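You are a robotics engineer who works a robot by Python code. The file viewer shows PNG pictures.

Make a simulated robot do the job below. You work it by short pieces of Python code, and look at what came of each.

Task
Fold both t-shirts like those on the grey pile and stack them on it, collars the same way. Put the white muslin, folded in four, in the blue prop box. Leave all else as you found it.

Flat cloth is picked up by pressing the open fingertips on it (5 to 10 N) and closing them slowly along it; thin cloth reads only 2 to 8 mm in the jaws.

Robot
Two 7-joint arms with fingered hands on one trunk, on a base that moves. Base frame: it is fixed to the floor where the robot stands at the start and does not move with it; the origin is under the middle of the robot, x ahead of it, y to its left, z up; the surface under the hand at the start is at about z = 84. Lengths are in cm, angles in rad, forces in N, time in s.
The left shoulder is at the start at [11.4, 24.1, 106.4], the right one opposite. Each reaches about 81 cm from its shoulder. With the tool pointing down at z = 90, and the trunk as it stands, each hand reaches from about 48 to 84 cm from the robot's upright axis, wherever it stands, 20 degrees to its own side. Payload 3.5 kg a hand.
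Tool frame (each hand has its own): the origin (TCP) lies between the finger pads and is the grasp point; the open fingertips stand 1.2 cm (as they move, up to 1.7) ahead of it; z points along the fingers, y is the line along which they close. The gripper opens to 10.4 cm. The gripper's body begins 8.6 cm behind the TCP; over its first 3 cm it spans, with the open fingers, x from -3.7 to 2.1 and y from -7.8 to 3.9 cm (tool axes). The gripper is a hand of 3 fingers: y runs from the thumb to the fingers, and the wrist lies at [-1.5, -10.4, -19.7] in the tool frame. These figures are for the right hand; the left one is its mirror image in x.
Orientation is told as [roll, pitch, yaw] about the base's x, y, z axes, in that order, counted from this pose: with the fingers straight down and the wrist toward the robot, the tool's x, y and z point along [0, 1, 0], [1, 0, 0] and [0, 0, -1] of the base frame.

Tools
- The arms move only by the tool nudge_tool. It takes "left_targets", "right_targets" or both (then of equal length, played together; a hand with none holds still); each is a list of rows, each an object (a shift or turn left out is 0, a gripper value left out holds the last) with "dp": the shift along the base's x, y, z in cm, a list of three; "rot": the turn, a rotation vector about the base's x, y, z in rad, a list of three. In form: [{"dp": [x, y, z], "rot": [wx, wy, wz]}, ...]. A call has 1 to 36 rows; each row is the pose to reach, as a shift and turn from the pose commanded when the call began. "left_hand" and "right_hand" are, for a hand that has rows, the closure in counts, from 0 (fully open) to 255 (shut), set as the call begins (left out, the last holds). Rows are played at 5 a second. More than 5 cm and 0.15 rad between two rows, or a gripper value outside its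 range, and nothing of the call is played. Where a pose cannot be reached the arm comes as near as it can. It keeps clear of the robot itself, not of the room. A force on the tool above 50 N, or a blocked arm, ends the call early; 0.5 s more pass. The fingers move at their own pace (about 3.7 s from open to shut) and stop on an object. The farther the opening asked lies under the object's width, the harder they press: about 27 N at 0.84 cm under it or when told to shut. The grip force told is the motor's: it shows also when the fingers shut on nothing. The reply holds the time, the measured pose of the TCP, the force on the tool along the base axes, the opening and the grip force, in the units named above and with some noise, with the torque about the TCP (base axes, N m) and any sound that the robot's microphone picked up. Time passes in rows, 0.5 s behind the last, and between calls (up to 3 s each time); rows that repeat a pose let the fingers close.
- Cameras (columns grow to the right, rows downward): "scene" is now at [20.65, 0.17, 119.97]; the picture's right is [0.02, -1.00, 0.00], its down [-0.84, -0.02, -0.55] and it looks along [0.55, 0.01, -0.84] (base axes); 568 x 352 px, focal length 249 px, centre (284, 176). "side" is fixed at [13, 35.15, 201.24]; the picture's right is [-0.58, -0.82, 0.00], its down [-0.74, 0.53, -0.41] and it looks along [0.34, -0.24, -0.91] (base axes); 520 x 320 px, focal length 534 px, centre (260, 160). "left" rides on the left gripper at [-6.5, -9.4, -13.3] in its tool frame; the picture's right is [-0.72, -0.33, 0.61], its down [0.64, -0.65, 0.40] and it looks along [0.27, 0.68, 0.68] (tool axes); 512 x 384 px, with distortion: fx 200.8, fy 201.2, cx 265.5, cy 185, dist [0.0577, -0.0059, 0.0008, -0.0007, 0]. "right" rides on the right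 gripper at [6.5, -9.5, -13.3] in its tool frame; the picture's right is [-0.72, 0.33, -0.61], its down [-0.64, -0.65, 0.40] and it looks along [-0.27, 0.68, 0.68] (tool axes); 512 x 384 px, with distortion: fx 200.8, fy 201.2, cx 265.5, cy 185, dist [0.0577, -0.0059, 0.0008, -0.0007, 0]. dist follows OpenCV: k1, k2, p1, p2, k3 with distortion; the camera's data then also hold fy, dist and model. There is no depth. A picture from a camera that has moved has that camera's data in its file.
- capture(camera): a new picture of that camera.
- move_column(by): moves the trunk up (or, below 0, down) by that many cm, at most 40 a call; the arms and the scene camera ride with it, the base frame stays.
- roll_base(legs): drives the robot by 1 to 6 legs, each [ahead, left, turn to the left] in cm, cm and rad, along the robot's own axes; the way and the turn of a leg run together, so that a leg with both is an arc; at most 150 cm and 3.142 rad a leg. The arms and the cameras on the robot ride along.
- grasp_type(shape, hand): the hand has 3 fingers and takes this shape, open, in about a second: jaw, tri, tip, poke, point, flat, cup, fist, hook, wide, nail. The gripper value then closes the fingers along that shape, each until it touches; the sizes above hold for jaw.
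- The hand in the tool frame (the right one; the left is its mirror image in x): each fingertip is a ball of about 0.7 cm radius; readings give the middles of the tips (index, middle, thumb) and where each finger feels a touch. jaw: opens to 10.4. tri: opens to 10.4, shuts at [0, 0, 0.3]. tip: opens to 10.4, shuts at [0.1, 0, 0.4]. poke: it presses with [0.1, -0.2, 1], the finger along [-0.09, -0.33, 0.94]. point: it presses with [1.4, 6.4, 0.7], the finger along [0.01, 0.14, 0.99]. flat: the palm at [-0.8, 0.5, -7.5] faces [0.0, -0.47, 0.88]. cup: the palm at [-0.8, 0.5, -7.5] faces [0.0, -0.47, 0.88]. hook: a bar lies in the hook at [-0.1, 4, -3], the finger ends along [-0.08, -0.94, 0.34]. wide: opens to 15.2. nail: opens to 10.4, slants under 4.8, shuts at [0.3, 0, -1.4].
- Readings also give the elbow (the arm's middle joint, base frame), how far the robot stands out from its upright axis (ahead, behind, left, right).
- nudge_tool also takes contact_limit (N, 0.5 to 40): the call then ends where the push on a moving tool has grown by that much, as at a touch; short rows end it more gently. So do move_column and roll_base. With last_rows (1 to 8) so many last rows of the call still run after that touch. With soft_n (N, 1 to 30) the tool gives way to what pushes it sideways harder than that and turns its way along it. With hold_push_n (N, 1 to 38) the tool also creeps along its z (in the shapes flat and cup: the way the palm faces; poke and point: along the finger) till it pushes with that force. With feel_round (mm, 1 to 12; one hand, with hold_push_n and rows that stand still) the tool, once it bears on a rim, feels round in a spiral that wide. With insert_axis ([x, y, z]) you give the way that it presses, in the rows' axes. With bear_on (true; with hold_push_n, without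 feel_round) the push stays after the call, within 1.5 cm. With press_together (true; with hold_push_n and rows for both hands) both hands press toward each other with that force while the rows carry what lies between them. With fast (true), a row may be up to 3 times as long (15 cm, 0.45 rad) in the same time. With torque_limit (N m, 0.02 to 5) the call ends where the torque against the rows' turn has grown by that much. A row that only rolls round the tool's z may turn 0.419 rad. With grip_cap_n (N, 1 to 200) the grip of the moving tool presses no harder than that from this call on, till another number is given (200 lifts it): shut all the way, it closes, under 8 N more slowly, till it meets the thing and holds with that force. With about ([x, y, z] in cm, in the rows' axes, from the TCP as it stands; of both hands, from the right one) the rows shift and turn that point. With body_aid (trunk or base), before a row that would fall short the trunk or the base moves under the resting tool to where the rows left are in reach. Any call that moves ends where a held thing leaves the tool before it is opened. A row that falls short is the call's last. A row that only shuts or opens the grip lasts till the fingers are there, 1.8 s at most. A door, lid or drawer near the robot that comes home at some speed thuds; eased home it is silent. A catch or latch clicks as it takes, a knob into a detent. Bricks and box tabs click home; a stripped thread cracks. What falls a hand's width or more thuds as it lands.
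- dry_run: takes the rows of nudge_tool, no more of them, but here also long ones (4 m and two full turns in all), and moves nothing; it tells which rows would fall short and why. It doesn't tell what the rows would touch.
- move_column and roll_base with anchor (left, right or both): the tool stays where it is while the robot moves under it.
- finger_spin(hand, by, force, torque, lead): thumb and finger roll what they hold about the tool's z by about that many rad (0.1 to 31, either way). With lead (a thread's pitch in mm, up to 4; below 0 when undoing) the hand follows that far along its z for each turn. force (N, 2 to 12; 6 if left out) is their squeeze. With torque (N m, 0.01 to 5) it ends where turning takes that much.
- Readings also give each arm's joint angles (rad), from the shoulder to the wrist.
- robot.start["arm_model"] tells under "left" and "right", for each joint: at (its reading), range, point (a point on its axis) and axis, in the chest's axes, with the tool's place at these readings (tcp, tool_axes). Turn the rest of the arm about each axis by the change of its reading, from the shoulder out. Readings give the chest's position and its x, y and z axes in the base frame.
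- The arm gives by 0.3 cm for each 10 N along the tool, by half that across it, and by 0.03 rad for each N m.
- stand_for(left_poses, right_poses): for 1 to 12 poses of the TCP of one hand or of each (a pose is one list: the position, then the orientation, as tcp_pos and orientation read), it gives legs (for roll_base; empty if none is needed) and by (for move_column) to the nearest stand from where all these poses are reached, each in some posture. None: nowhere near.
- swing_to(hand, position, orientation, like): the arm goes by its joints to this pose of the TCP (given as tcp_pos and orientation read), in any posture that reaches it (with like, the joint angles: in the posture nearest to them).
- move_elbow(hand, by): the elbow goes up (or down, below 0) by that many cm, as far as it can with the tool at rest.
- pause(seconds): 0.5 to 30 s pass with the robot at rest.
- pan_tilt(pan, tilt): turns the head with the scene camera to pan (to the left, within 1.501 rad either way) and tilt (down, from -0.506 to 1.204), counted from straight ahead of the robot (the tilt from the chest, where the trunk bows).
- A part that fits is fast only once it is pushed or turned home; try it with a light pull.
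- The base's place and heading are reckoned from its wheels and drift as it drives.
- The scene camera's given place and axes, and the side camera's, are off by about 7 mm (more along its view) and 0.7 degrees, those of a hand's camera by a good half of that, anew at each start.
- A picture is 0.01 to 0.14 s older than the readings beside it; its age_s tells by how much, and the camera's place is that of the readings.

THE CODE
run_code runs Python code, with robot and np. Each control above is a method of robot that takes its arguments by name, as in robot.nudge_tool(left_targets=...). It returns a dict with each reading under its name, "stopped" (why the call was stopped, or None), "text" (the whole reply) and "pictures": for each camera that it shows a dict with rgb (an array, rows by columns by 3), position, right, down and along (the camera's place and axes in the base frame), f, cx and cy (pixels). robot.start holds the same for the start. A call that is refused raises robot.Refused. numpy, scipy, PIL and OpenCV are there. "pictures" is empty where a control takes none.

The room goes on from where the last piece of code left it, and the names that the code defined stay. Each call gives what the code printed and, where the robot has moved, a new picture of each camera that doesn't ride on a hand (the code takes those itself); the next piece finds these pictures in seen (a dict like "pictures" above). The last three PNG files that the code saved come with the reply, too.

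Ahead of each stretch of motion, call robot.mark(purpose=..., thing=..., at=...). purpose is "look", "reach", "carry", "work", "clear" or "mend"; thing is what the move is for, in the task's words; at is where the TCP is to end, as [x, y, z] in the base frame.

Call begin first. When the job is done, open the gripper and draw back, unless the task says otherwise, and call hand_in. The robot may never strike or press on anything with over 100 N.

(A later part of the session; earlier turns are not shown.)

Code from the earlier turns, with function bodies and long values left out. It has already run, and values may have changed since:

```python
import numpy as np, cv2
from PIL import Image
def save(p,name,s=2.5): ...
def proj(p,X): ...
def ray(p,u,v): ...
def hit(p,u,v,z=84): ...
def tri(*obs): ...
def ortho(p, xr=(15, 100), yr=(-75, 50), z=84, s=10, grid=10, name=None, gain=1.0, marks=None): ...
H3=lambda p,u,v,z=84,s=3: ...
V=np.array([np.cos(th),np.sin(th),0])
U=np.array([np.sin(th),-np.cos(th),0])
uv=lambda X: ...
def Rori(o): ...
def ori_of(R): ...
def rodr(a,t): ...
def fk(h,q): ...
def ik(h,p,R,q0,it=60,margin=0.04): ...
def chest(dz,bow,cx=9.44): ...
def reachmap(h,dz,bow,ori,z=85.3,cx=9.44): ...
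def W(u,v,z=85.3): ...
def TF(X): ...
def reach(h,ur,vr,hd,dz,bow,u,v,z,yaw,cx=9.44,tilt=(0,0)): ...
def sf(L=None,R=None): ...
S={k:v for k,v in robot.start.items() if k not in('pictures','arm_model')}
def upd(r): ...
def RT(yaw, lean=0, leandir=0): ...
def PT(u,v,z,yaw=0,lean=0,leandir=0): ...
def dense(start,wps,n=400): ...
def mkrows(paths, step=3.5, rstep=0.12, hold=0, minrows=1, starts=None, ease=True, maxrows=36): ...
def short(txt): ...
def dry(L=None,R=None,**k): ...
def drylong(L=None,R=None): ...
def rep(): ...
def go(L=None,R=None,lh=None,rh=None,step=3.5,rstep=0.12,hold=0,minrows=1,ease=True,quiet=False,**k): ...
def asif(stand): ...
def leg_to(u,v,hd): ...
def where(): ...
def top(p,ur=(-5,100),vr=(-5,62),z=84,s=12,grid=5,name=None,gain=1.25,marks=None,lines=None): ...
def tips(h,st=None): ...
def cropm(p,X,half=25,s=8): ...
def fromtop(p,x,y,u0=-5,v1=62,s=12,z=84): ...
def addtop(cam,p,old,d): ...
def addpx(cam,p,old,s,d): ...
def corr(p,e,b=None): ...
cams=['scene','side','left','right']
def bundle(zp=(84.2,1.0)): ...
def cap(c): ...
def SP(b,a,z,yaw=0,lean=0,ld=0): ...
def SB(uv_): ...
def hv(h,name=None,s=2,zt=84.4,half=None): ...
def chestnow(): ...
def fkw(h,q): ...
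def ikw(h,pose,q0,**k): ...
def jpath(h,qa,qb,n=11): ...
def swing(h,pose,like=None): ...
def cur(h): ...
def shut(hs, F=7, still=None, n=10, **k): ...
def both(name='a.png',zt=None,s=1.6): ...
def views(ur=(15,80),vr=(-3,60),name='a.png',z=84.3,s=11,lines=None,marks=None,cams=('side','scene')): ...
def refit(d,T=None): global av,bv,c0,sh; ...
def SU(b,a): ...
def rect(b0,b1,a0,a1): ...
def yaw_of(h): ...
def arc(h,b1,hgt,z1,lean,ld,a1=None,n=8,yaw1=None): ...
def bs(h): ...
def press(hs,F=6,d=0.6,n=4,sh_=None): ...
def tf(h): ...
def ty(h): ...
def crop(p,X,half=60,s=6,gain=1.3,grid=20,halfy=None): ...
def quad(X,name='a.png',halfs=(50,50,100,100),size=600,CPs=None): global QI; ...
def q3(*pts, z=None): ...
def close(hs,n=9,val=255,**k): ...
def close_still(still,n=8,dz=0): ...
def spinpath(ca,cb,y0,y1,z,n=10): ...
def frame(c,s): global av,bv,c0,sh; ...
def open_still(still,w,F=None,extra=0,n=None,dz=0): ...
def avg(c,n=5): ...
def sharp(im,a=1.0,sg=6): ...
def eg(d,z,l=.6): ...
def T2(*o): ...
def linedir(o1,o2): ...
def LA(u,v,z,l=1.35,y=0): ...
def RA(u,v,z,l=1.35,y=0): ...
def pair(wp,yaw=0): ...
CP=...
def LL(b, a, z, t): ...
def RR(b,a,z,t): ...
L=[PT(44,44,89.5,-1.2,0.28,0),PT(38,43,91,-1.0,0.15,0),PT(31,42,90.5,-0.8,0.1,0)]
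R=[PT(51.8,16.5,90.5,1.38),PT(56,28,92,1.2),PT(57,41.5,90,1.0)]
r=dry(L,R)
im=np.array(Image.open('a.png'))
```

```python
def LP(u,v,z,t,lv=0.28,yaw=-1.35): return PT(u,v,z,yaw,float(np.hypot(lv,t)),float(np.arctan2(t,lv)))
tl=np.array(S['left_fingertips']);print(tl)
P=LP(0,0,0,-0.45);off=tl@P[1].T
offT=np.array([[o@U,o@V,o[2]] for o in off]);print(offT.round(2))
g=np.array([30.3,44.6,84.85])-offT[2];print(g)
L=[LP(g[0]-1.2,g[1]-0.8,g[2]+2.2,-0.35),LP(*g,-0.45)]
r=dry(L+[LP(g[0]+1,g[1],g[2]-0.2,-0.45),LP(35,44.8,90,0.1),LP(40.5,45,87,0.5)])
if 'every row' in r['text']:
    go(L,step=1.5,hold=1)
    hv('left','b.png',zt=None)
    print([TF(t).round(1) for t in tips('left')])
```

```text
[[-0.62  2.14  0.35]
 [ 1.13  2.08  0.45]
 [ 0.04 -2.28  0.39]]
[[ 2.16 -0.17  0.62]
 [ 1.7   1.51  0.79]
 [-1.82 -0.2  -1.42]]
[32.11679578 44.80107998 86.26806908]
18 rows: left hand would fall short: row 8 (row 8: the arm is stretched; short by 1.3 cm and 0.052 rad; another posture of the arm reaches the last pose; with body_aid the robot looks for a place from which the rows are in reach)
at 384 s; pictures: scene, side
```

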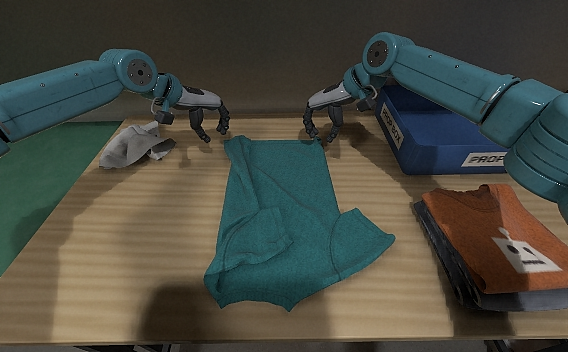

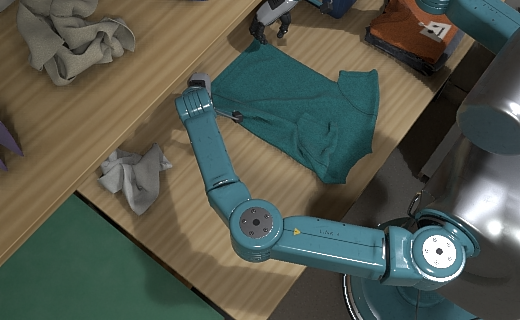

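```python
for lv,yw in ((0.36,-1.25),(0.42,-1.25),(0.36,-1.1)):
    P=LP(0,0,0,-0.42,lv,yw);off=tl@P[1].T
    offT=np.array([[o@U,o@V,o[2]] for o in off])
    g=np.array([30.3,44.3,84.85])-offT[2];print(lv,yw,g.round(1),(g+offT).round(1).tolist())
    L=[LP(g[0]-1.2,g[1]-0.8,g[2]+2.2,-0.35,lv,yw),LP(*g,-0.42,lv,yw)]
    r=dry(L+[LP(g[0]+1,g[1],g[2]-0.8,-0.42,lv,yw),LP(35,44.8,90,0.1,lv,yw),LP(40.5,45,87,0.5,lv,yw)])
    if 'every row' in r['text']:
        go(L,step=1.5,hold=1)
        hv('left','b.png',zt=None)
        print([TF(t).round(1) for t in tips('left')]);break
```

```text
0.36 -1.25 [32.1 44.6 86.3] [[34.3, 44.7, 86.9], [33.6, 46.3, 87.1], [30.3, 44.3, 84.8]]
17 rows: every row is in reach
left uvz [32.1 44.6 86.3] rpy [ 0.23 -0.5  -1.31] F [0.6, 1.5, -0.4] w 2.67 gF 0.0 q [ 1.43  0.45 -1.08  0.64  2.26 -1.   -1.61] elb [ 14.   9. 102.]
right uvz [57.  41.5 90. ] rpy [0.01 0.01 1.  ] F [0.3, -0.4, 0.0] w 2.83 gF 0.0 q [ 1.75  0.29 -1.5   0.85  1.81 -1.02 -0.52] elb [ 79.  12. 109.]
t 386.1 stopped None
  > left joints allow a turn about the tool's z of: [0.0, -0.698]
[array([34.3, 44.6, 86.9]), array([33.6, 46.3, 87.1]), array([30.4, 44.2, 85. ])]
at 386 s; pictures: scene, side, b.png
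```

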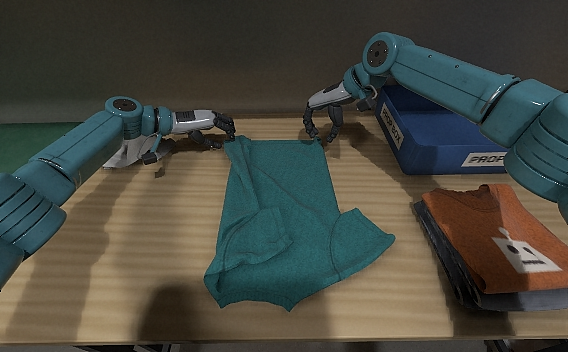

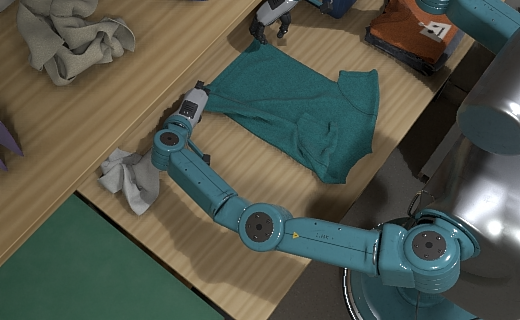

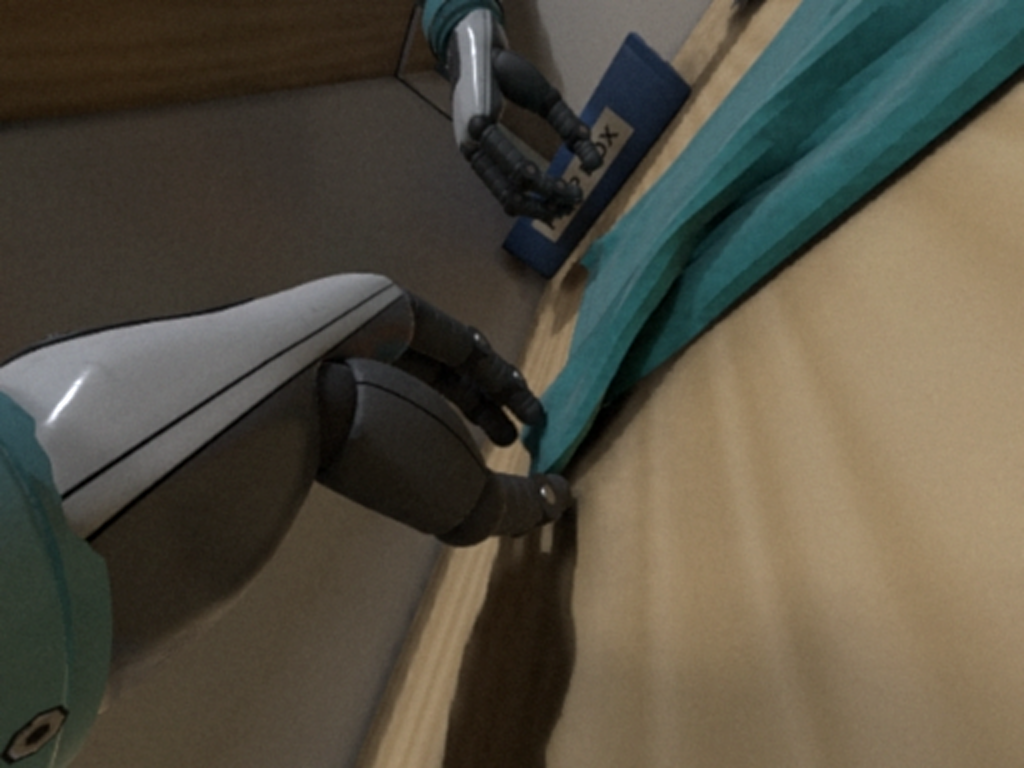

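```python
go([LP(33.3,44.6,86.1,-0.42,0.36,-1.25)],step=0.6,quiet=True)
go([LP(33.4,44.6,85.6,-0.42,0.36,-1.25)],lh=255,minrows=5,hold=2)
hv('left','b.png',zt=None);
```

```text
left uvz [33.4 44.6 85.6] rpy [ 0.23 -0.51 -1.31] F [0.7, 2.3, 0.7] w 0.0 gF 27.0 q [ 1.41  0.43 -1.07  0.66  2.25 -0.98 -1.61] elb [ 15.   9. 101.]
right uvz [57.  41.5 90. ] rpy [0.01 0.01 1.  ] F [0.7, -0.5, 0.1] w 2.83 gF 0.0 q [ 1.75  0.29 -1.5   0.85  1.81 -1.02 -0.52] elb [ 79.  12. 109.]
t 389.9 stopped None
  > left_mean force: [0.73, 2.31, 0.59]
  > right_mean force: [0.28, -0.59, 0.06]
  > left joints allow a turn about the tool's z of: [0.0, -0.524]
at 390 s; pictures: scene, side, b.png
```

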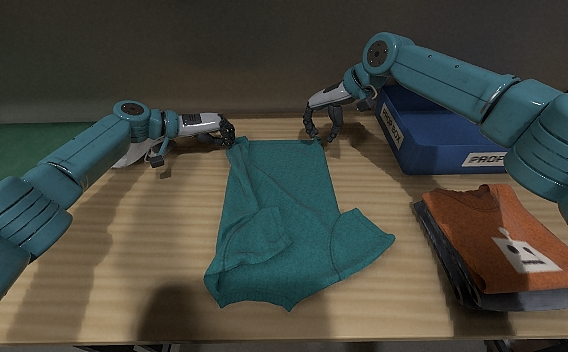

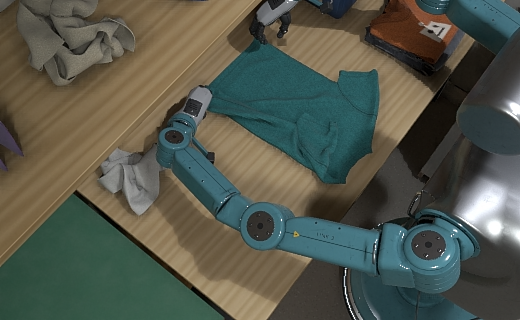

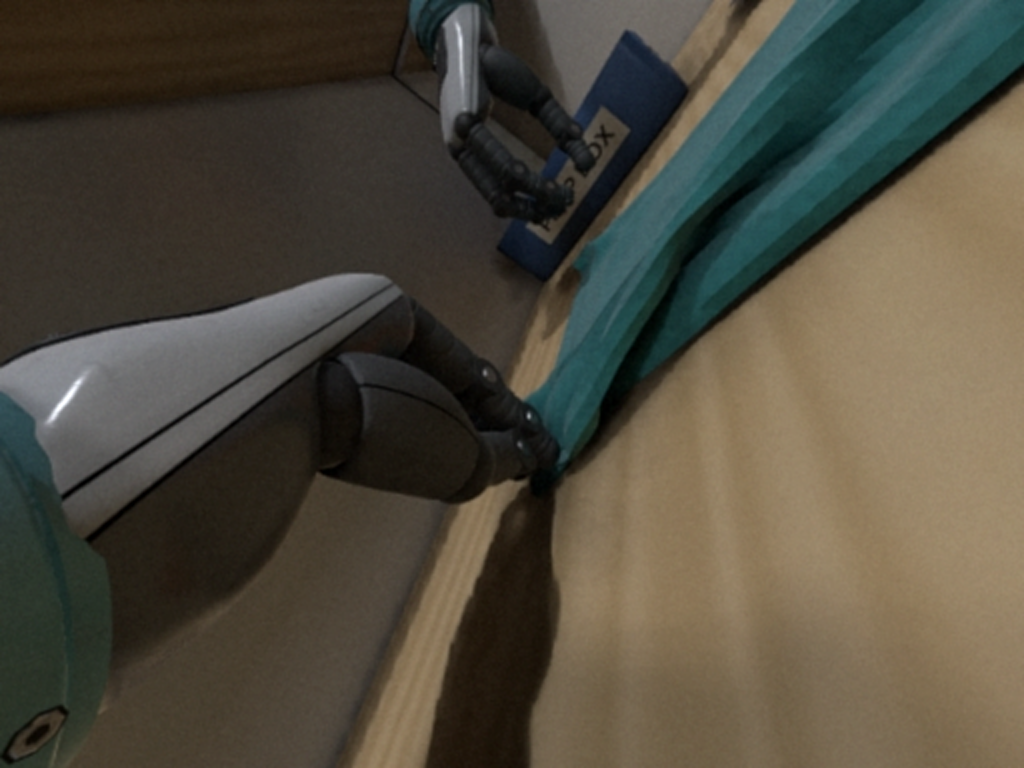

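```python
robot.mark(purpose='work',thing='teal t-shirt, left hem corner over',at=[float(x) for x in W(39.3,45.3,86.7)])
L=[LP(33.2,44.8,88,-0.2,0.36,-1.25),LP(35.3,45.1,89.6,0.1,0.36,-1.25),LP(37.8,45.3,88.4,0.35,0.36,-1.25),LP(39.3,45.4,86.8,0.5,0.36,-1.25)]
go(L,step=1.3,rstep=0.11)
views(ur=(25,60),vr=(15,55),name='a.png',s=20,lines=[rect(-8.8,8.8,0,43)])
both('b.png')
```

```text
left uvz [39.3 45.4 86.7] rpy [ 0.52  0.34 -1.15] F [-0.4, 1.0, -0.1] w 0.0 gF 2.8 q [ 1.82  0.1  -1.82  0.79  1.52 -0.92 -0.64] elb [ 25.  13. 111.]
right uvz [57.  41.5 90.1] rpy [0.01 0.01 1.  ] F [-0.1, -0.7, -0.4] w 2.83 gF 0.1 q [ 1.75  0.29 -1.5   0.85  1.81 -1.02 -0.53] elb [ 79.  12. 110.]
t 392.6 stopped None
  > left joints allow a turn about the tool's z of: [0.175, -1.92]
at 393 s; pictures: scene, side, a.png, b.png
```

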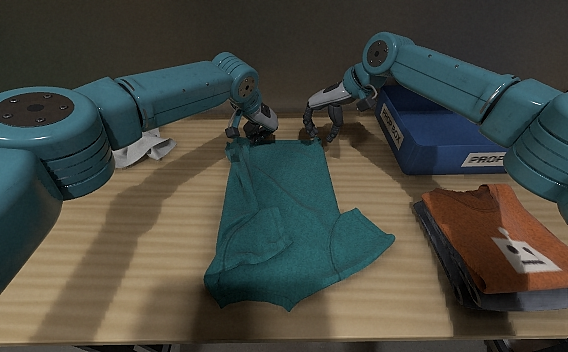

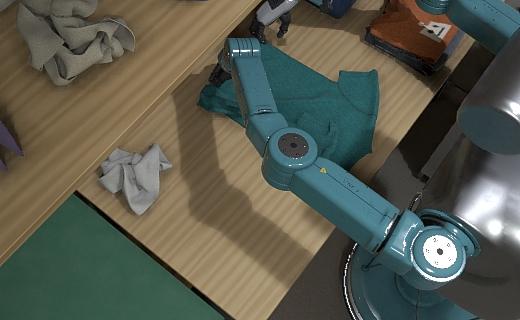

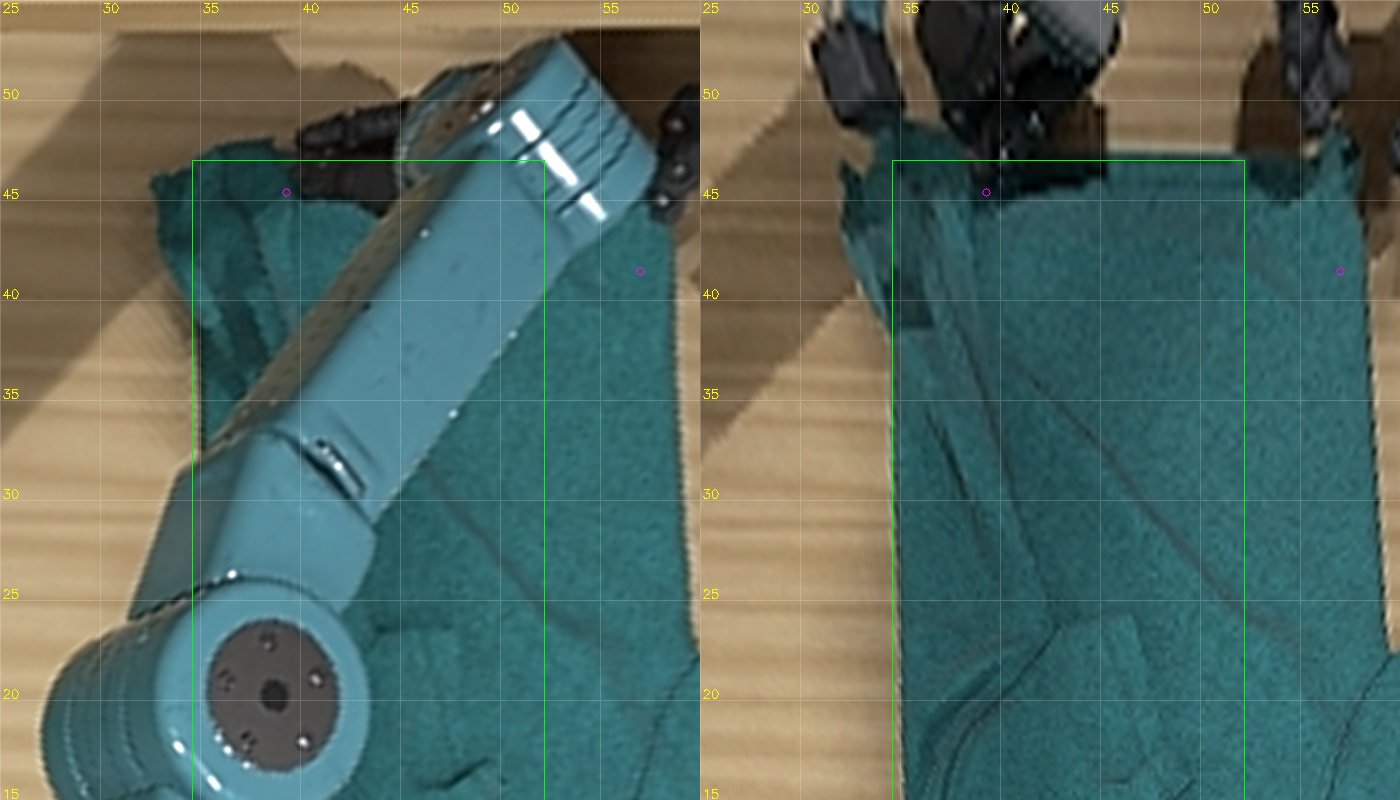

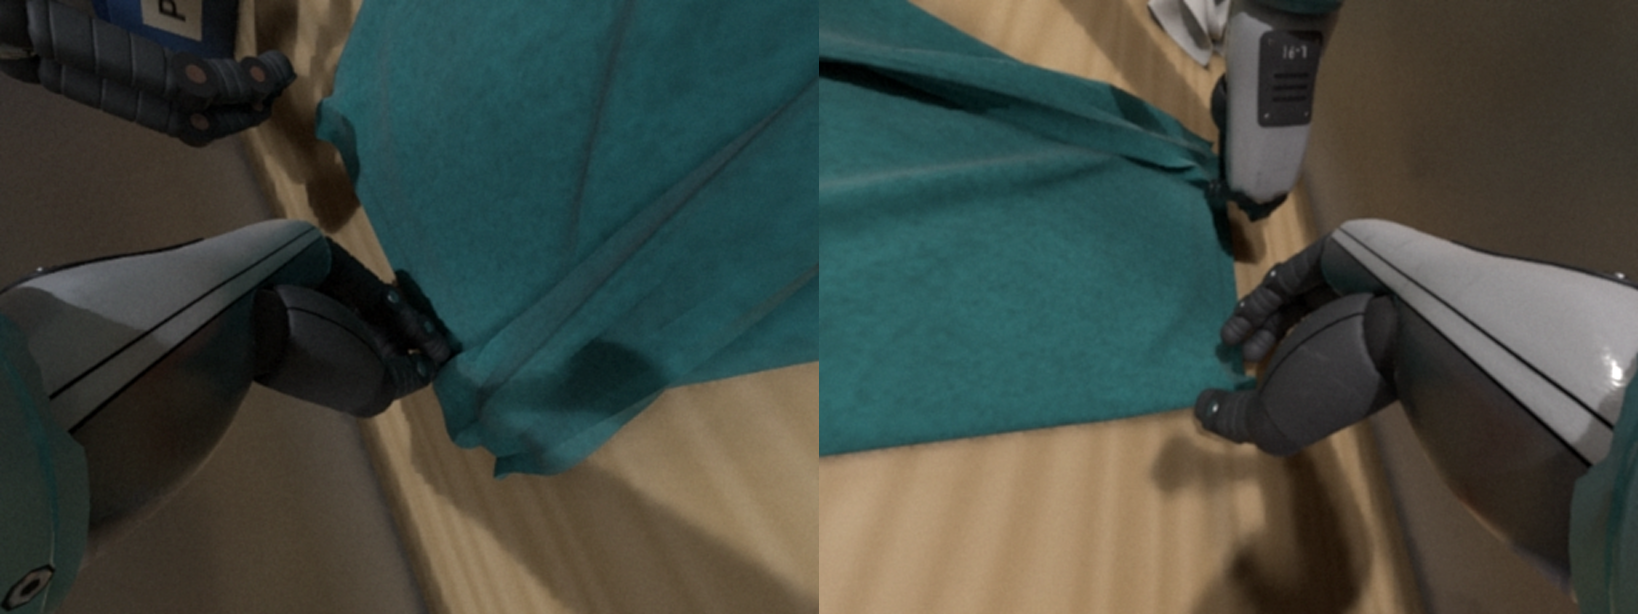

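```python
for c in cams: CP[c]=avg(c,4)
quad(W(33.5,43,85.5),name='a.png',halfs=(28,30,90,70),size=750)
im=np.array(Image.open('a.png'));Image.fromarray(np.clip(im*1.4,0,255).astype(np.uint8)).save('a.png')
```

```text
at 393 s; pictures: a.png
```

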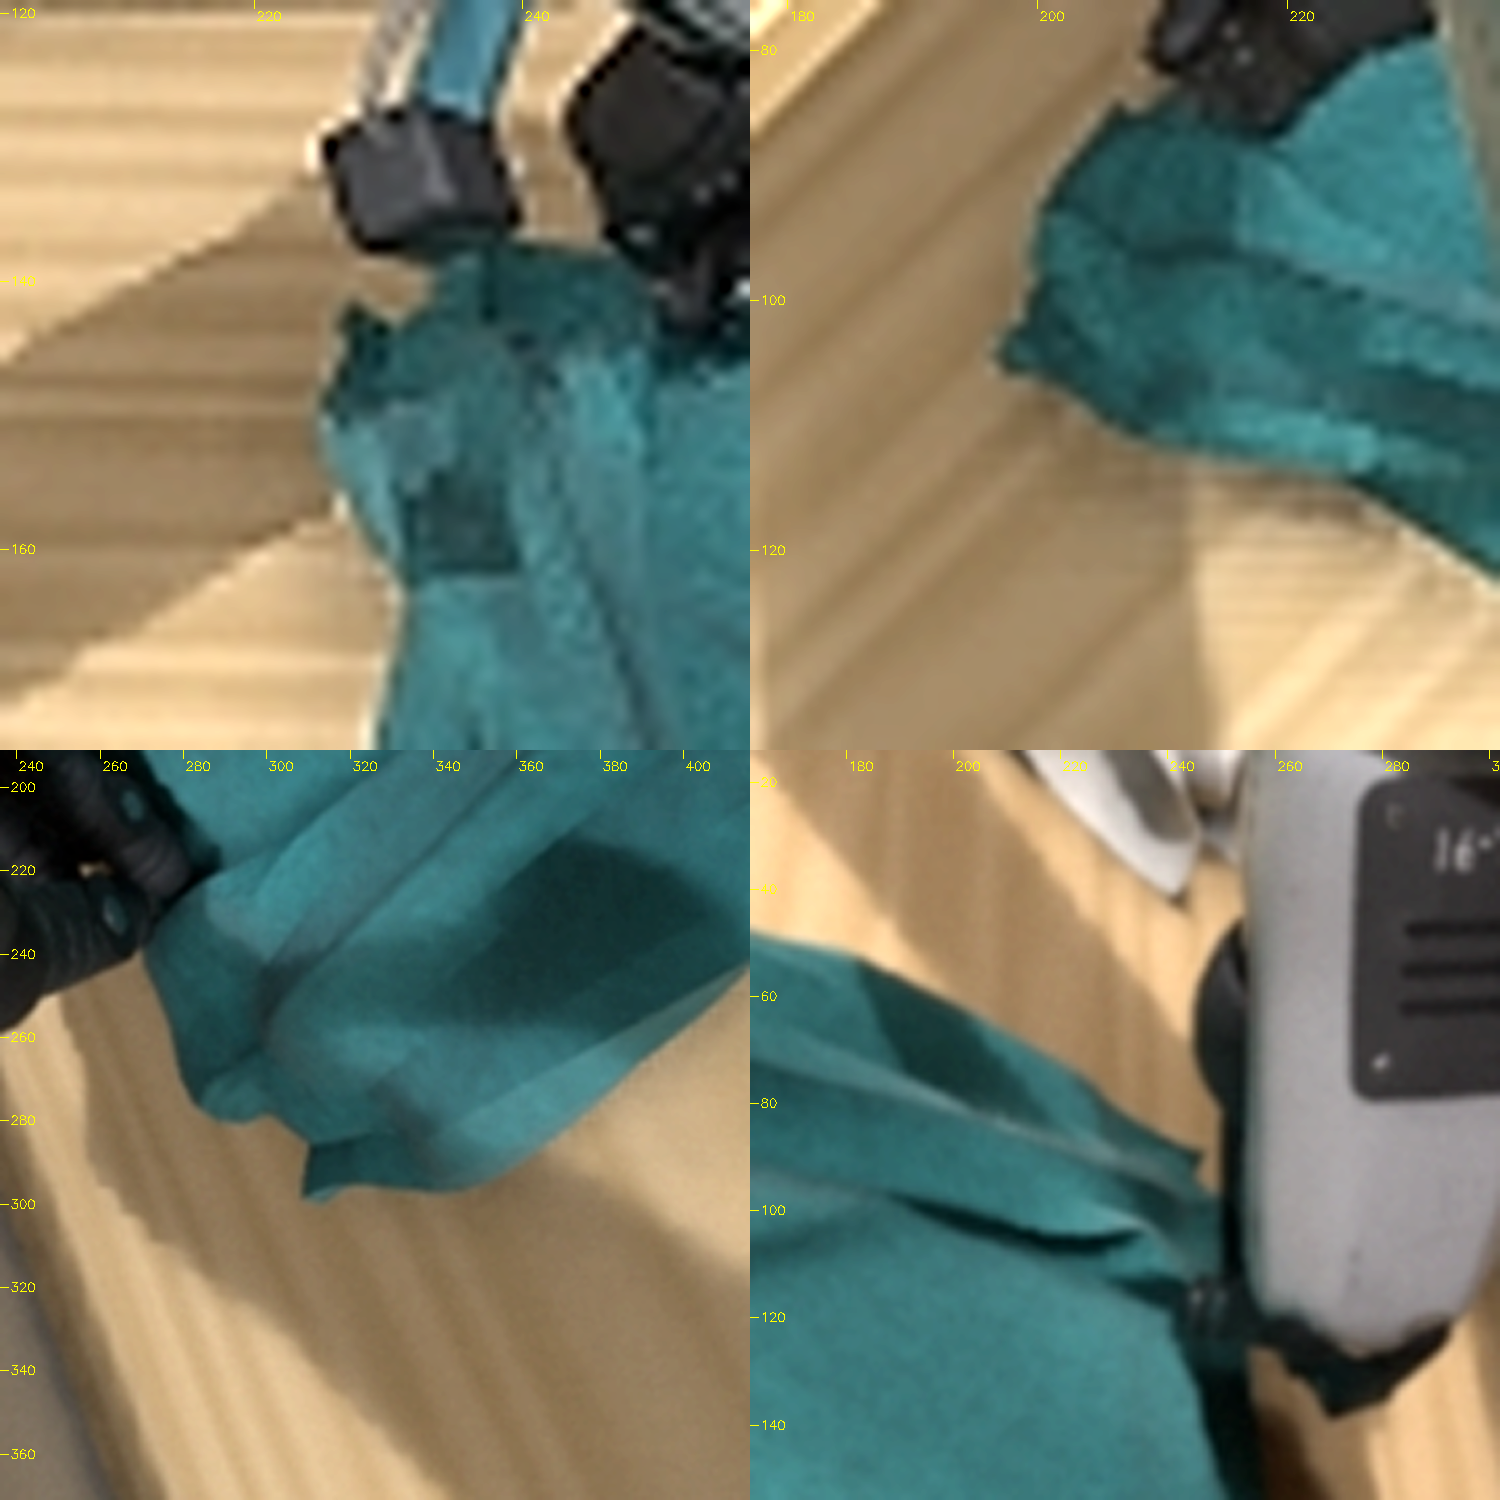

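```python
print(q3((1000,358),(305,1195),(345,312)))
print(q3((1030,265),(245,1120)) )
Image.fromarray(np.hstack([top(CP[c],ur=(29,42),vr=(35,50),z=85.2,s=40,grid=1,gain=1.9) for c in ('left','side','scene')])).save('a.png')
```

```text
(array([32.3, 45.7, 85.2]), array([0.06, 0.18, 0.13]))
(array([34.1, 46.3, 85.6]), array([0.08, 0.08]))
at 393 s; pictures: a.png
```

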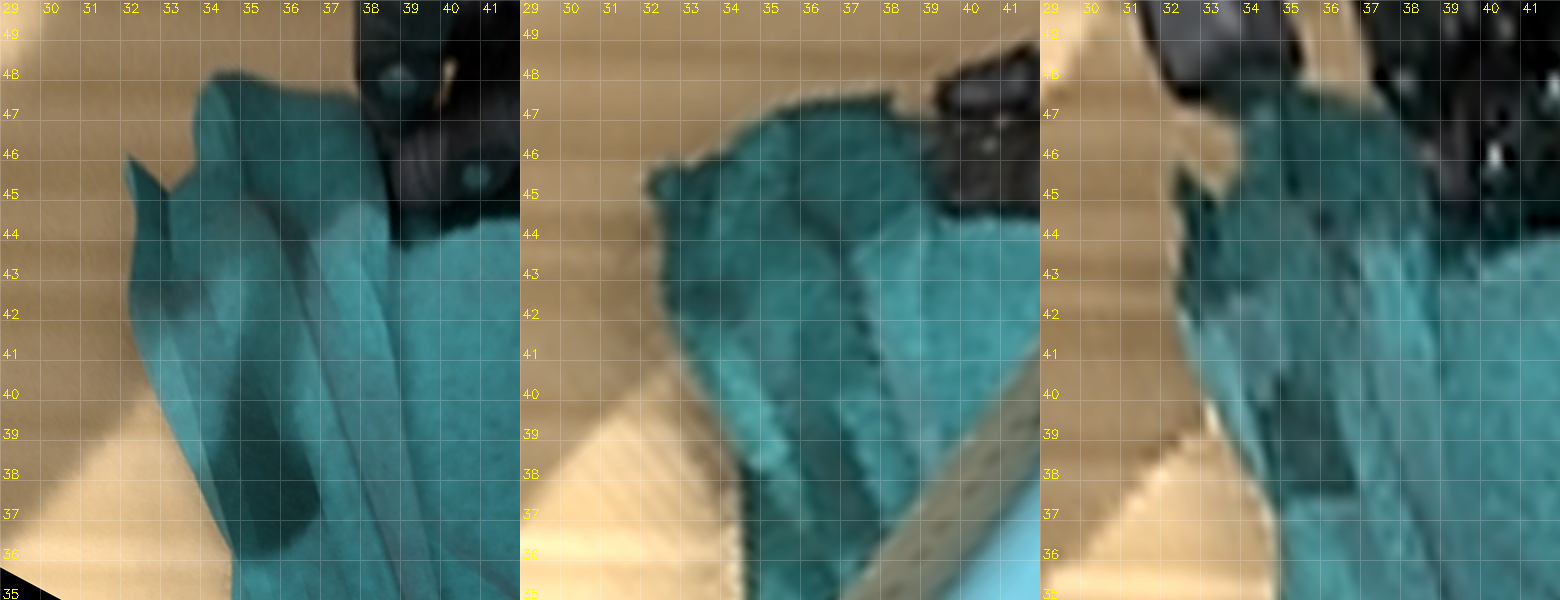

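```python
L=[LP(38.5,44.5,89.5,0.35,0.3,-1.05),PT(34.5,43.2,90,-0.4,0.15,0.7),PT(33.2,42.8,88,0.15)]
r=dry(L+[PT(33.2,42.8,85,0.15),PT(35.5,44,89.5,0.1,0.25,1.2),PT(40,44.5,87,0.05,0.6,1.3)])
if 'every row' in r['text']:
    robot.mark(purpose='mend',thing='teal t-shirt, left hem corner',at=[float(x) for x in W(33.2,42.8,85.2)])
    go(L,lh=200,step=2.5,hold=1)
    hv('left','b.png',zt=85);
    print([TF(t).round(1) for t in tips('left')])
```

```text
23 rows: every row is in reach
left uvz [33.2 42.9 88. ] rpy [ 0.   -0.    0.14] F [0.6, -0.4, 0.9] w 2.42 gF 0.0 q [ 1.89  0.4  -1.86  1.23  1.14 -1.04  1.16] elb [ 16.  11. 113.]
right uvz [57.  41.5 90.1] rpy [0.01 0.01 1.  ] F [0.1, -0.4, -0.2] w 2.83 gF 0.0 q [ 1.75  0.29 -1.5   0.85  1.81 -1.02 -0.53] elb [ 79.  12. 110.]
t 396.1 stopped None
  > left joints allow a turn about the tool's z of: [1.222, -1.047]
[array([33.5, 44.7, 87.7]), array([31.9, 44.6, 87.7]), array([33.5, 41. , 87.7])]
at 396 s; pictures: scene, side, b.png
```

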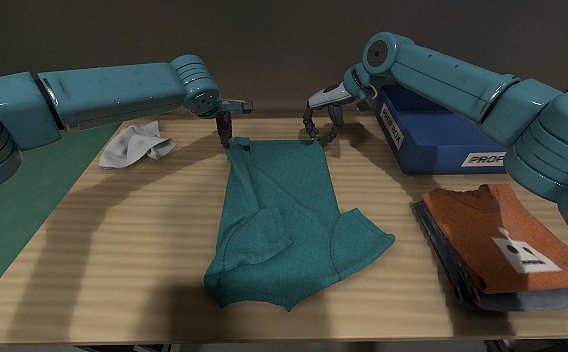

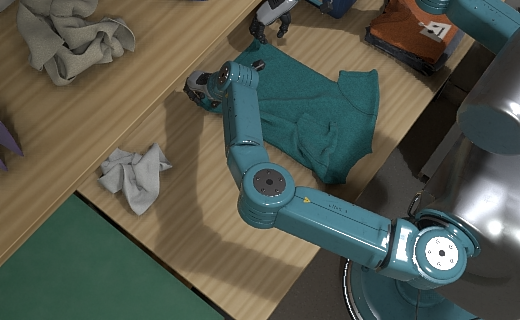

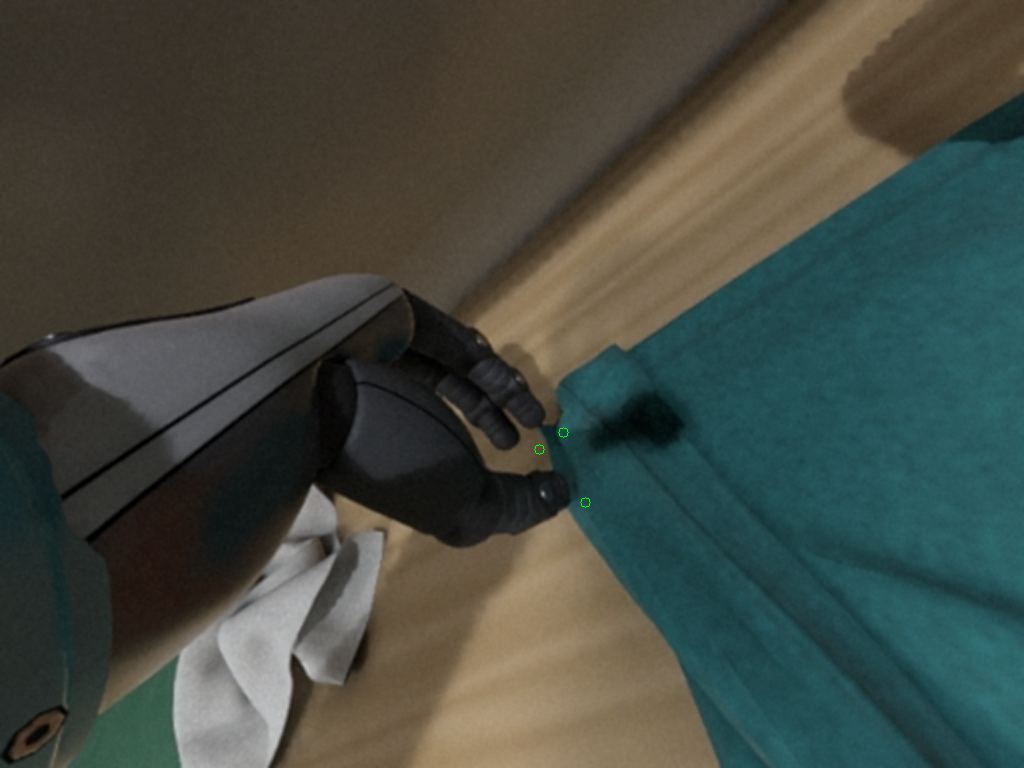

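```python
press(['left'],F=6,d=2.4,n=4,sh_={'left':(0.2,-0.2)})
shut(['left'],F=6,n=8)
if S['left_gripper_force']>15:
    robot.mark(purpose='work',thing='teal t-shirt, left hem corner over',at=[float(x) for x in W(40,44,87)])
    go([PT(33.0,43,87.3,0.15,0.08,1.3),PT(35,43.4,89.6,0.1,0.25,1.3)],step=1.2)
both('b.png')
```

```text
left uvz [33.5 42.6 85.1] rpy [-0.   -0.    0.14] F [0.4, -1.5, 5.7] w 0.0 gF 27.4 q [ 1.84  0.39 -1.86  1.23  1.09 -1.01  1.2 ] elb [ 16.  11. 111.]
right uvz [57.  41.4 90.1] rpy [0.01 0.01 1.  ] F [-0.4, 0.1, -0.5] w 2.83 gF 0.0 q [ 1.75  0.29 -1.5   0.84  1.81 -1.02 -0.53] elb [ 79.  12. 110.]
t 401.2 stopped None
  > left_mean force: [0.45, -0.76, 5.5]
  > right_mean force: [-0.22, -0.14, -0.62]
  > left joints allow a turn about the tool's z of: [1.222, -1.047]
left uvz [34.9 43.4 89.6] rpy [ 0.24 -0.09  0.09] F [0.1, 0.2, -0.1] w 0.0 gF 28.1 q [ 1.92  0.25 -1.9   1.18  1.02 -1.18  1.14] elb [ 20.  12. 114.]
right uvz [57.  41.5 90.1] rpy [0.01 0.01 1.  ] F [-0.2, -0.1, -0.6] w 2.83 gF 0.1 q [ 1.75  0.29 -1.5   0.85  1.81 -1.02 -0.53] elb [ 79.  12. 110.]
t 402.8 stopped None
  > left joints allow a turn about the tool's z of: [1.222, -0.873]
at 403 s; pictures: scene, side, b.png
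```

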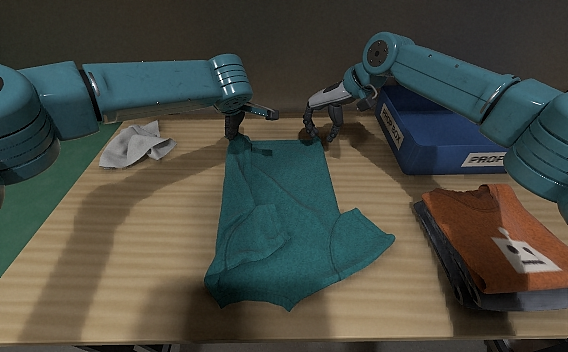

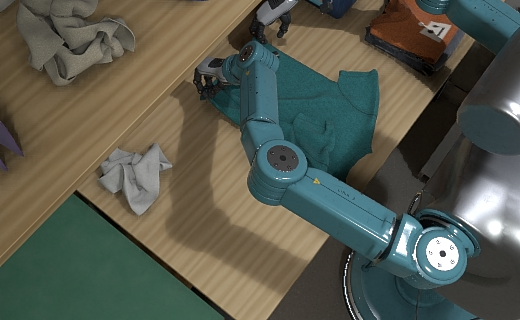

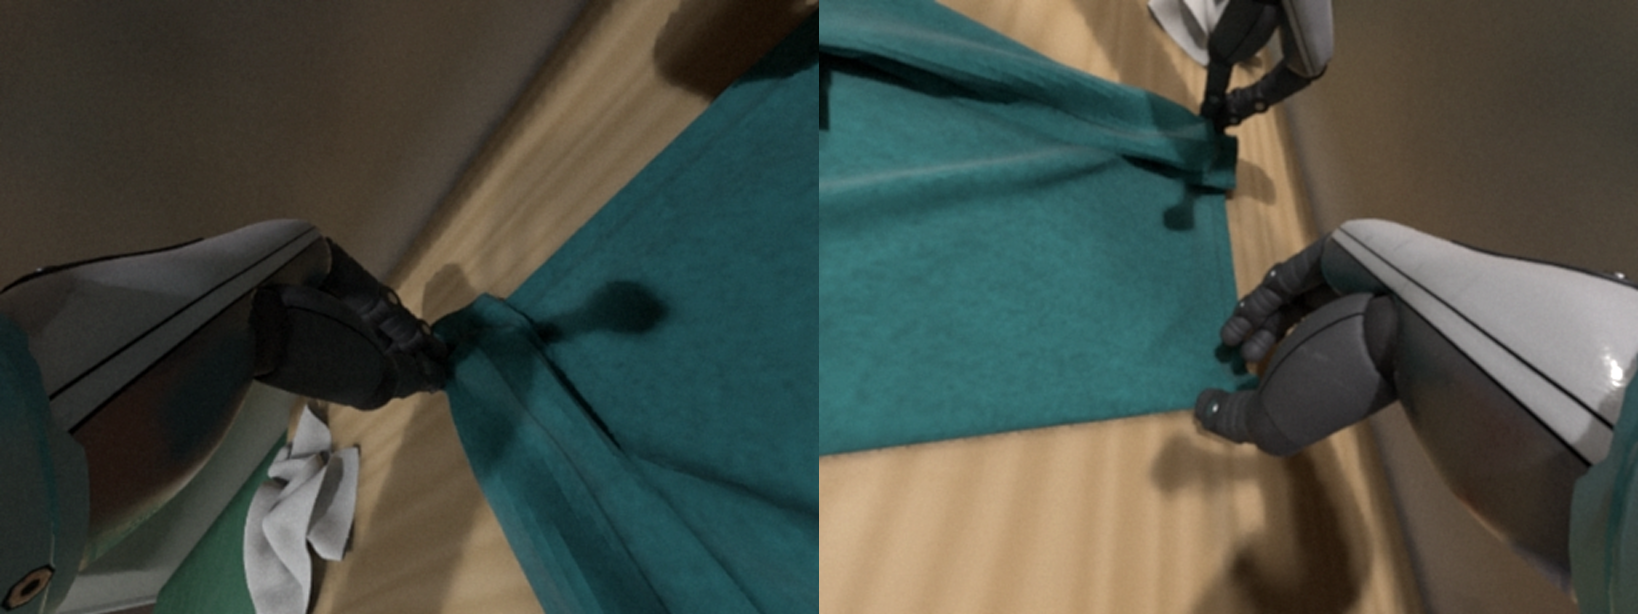

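```python
go([PT(36.3,43.8,91.3,0.08,0.38,1.3),PT(39,44.1,89.6,0.05,0.52,1.3),PT(40.8,44.3,87.3,0.05,0.62,1.3)],step=1.3)
views(ur=(25,62),vr=(15,55),name='a.png',s=20,lines=[rect(-8.8,8.8,0,43)])
both('b.png')
```

```text
left uvz [40.7 44.2 87.4] rpy [ 0.6  -0.18 -0.  ] F [-0.7, 0.7, 0.7] w 0.0 gF 26.3 q [ 1.79 -0.12 -1.97  0.82  0.82 -1.32  1.04] elb [ 31.  12. 110.]
right uvz [57.  41.5 90.1] rpy [0.01 0.01 1.  ] F [-0.5, -0.3, 0.4] w 2.83 gF 0.0 q [ 1.75  0.29 -1.5   0.84  1.81 -1.02 -0.53] elb [ 79.  12. 110.]
t 405.0 stopped None
  > left joints allow a turn about the tool's z of: [1.047, -0.349]
at 405 s; pictures: scene, side, a.png, b.png
```

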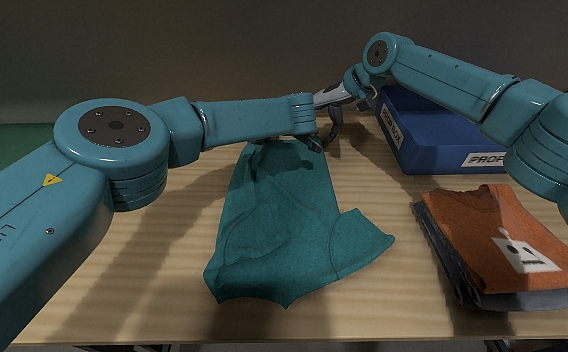

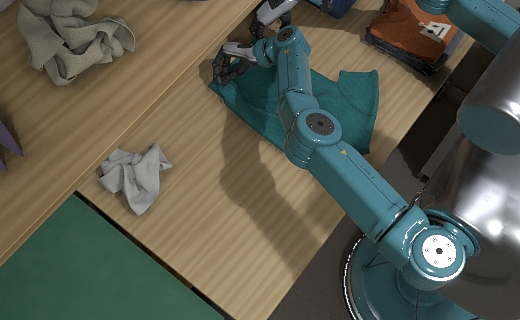

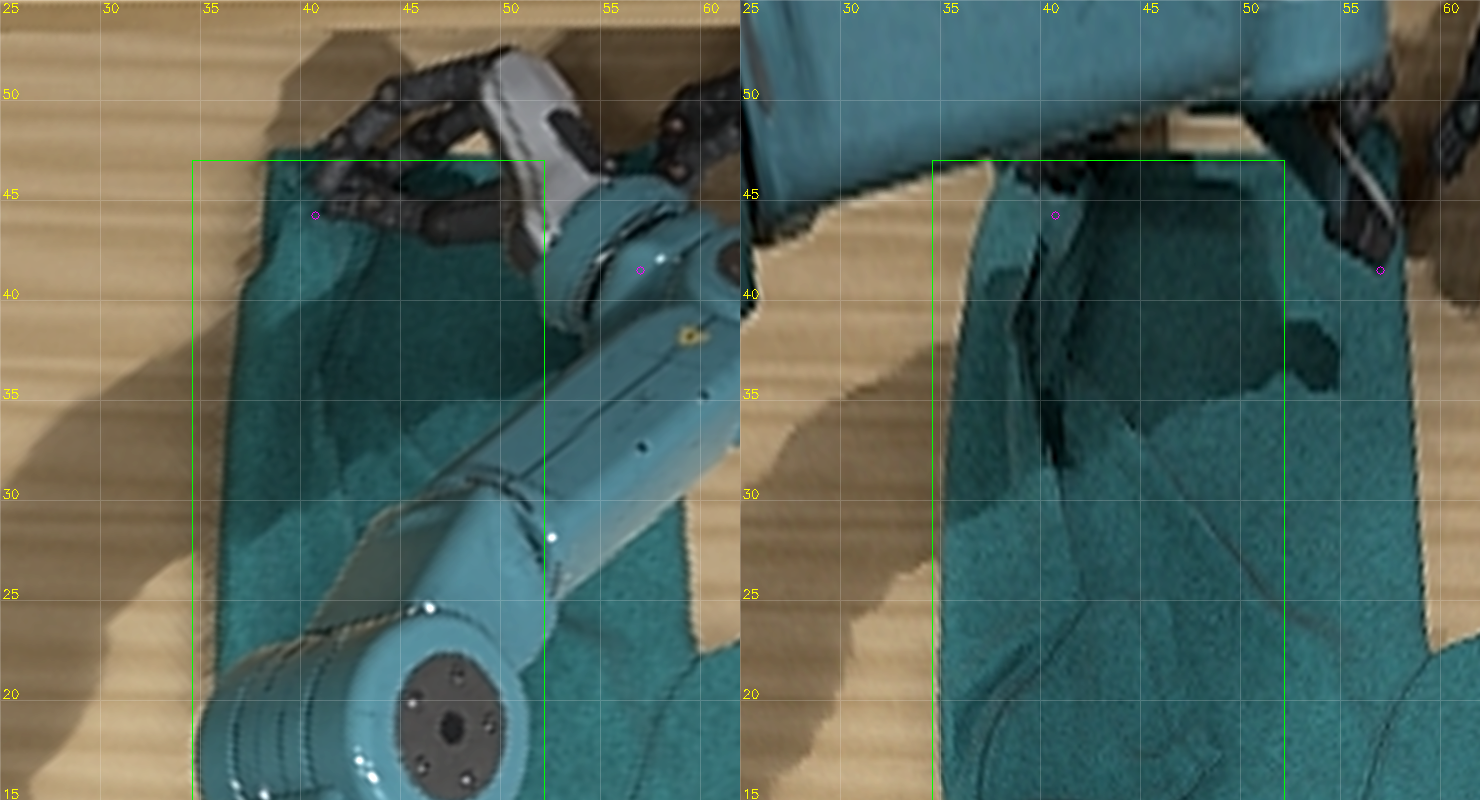

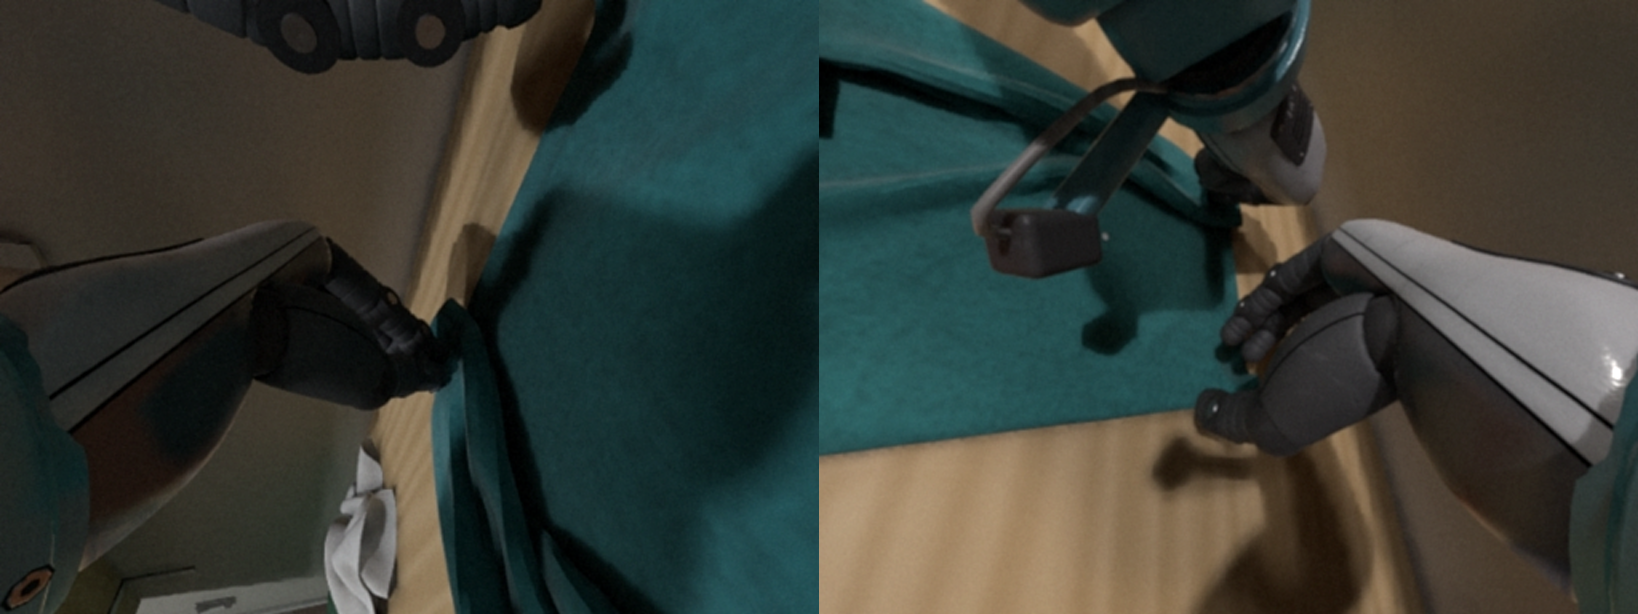

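```python
for c in cams: CP[c]=avg(c,4)
quad(W(39.5,41,86),name='a.png',halfs=(32,34,130,80),size=750)
im=np.array(Image.open('a.png')).astype(float);Image.fromarray(np.clip(255*(im/255*1.5)**0.75,0,255).astype(np.uint8)).save('a.png')
```

```text
at 405 s; pictures: a.png
```

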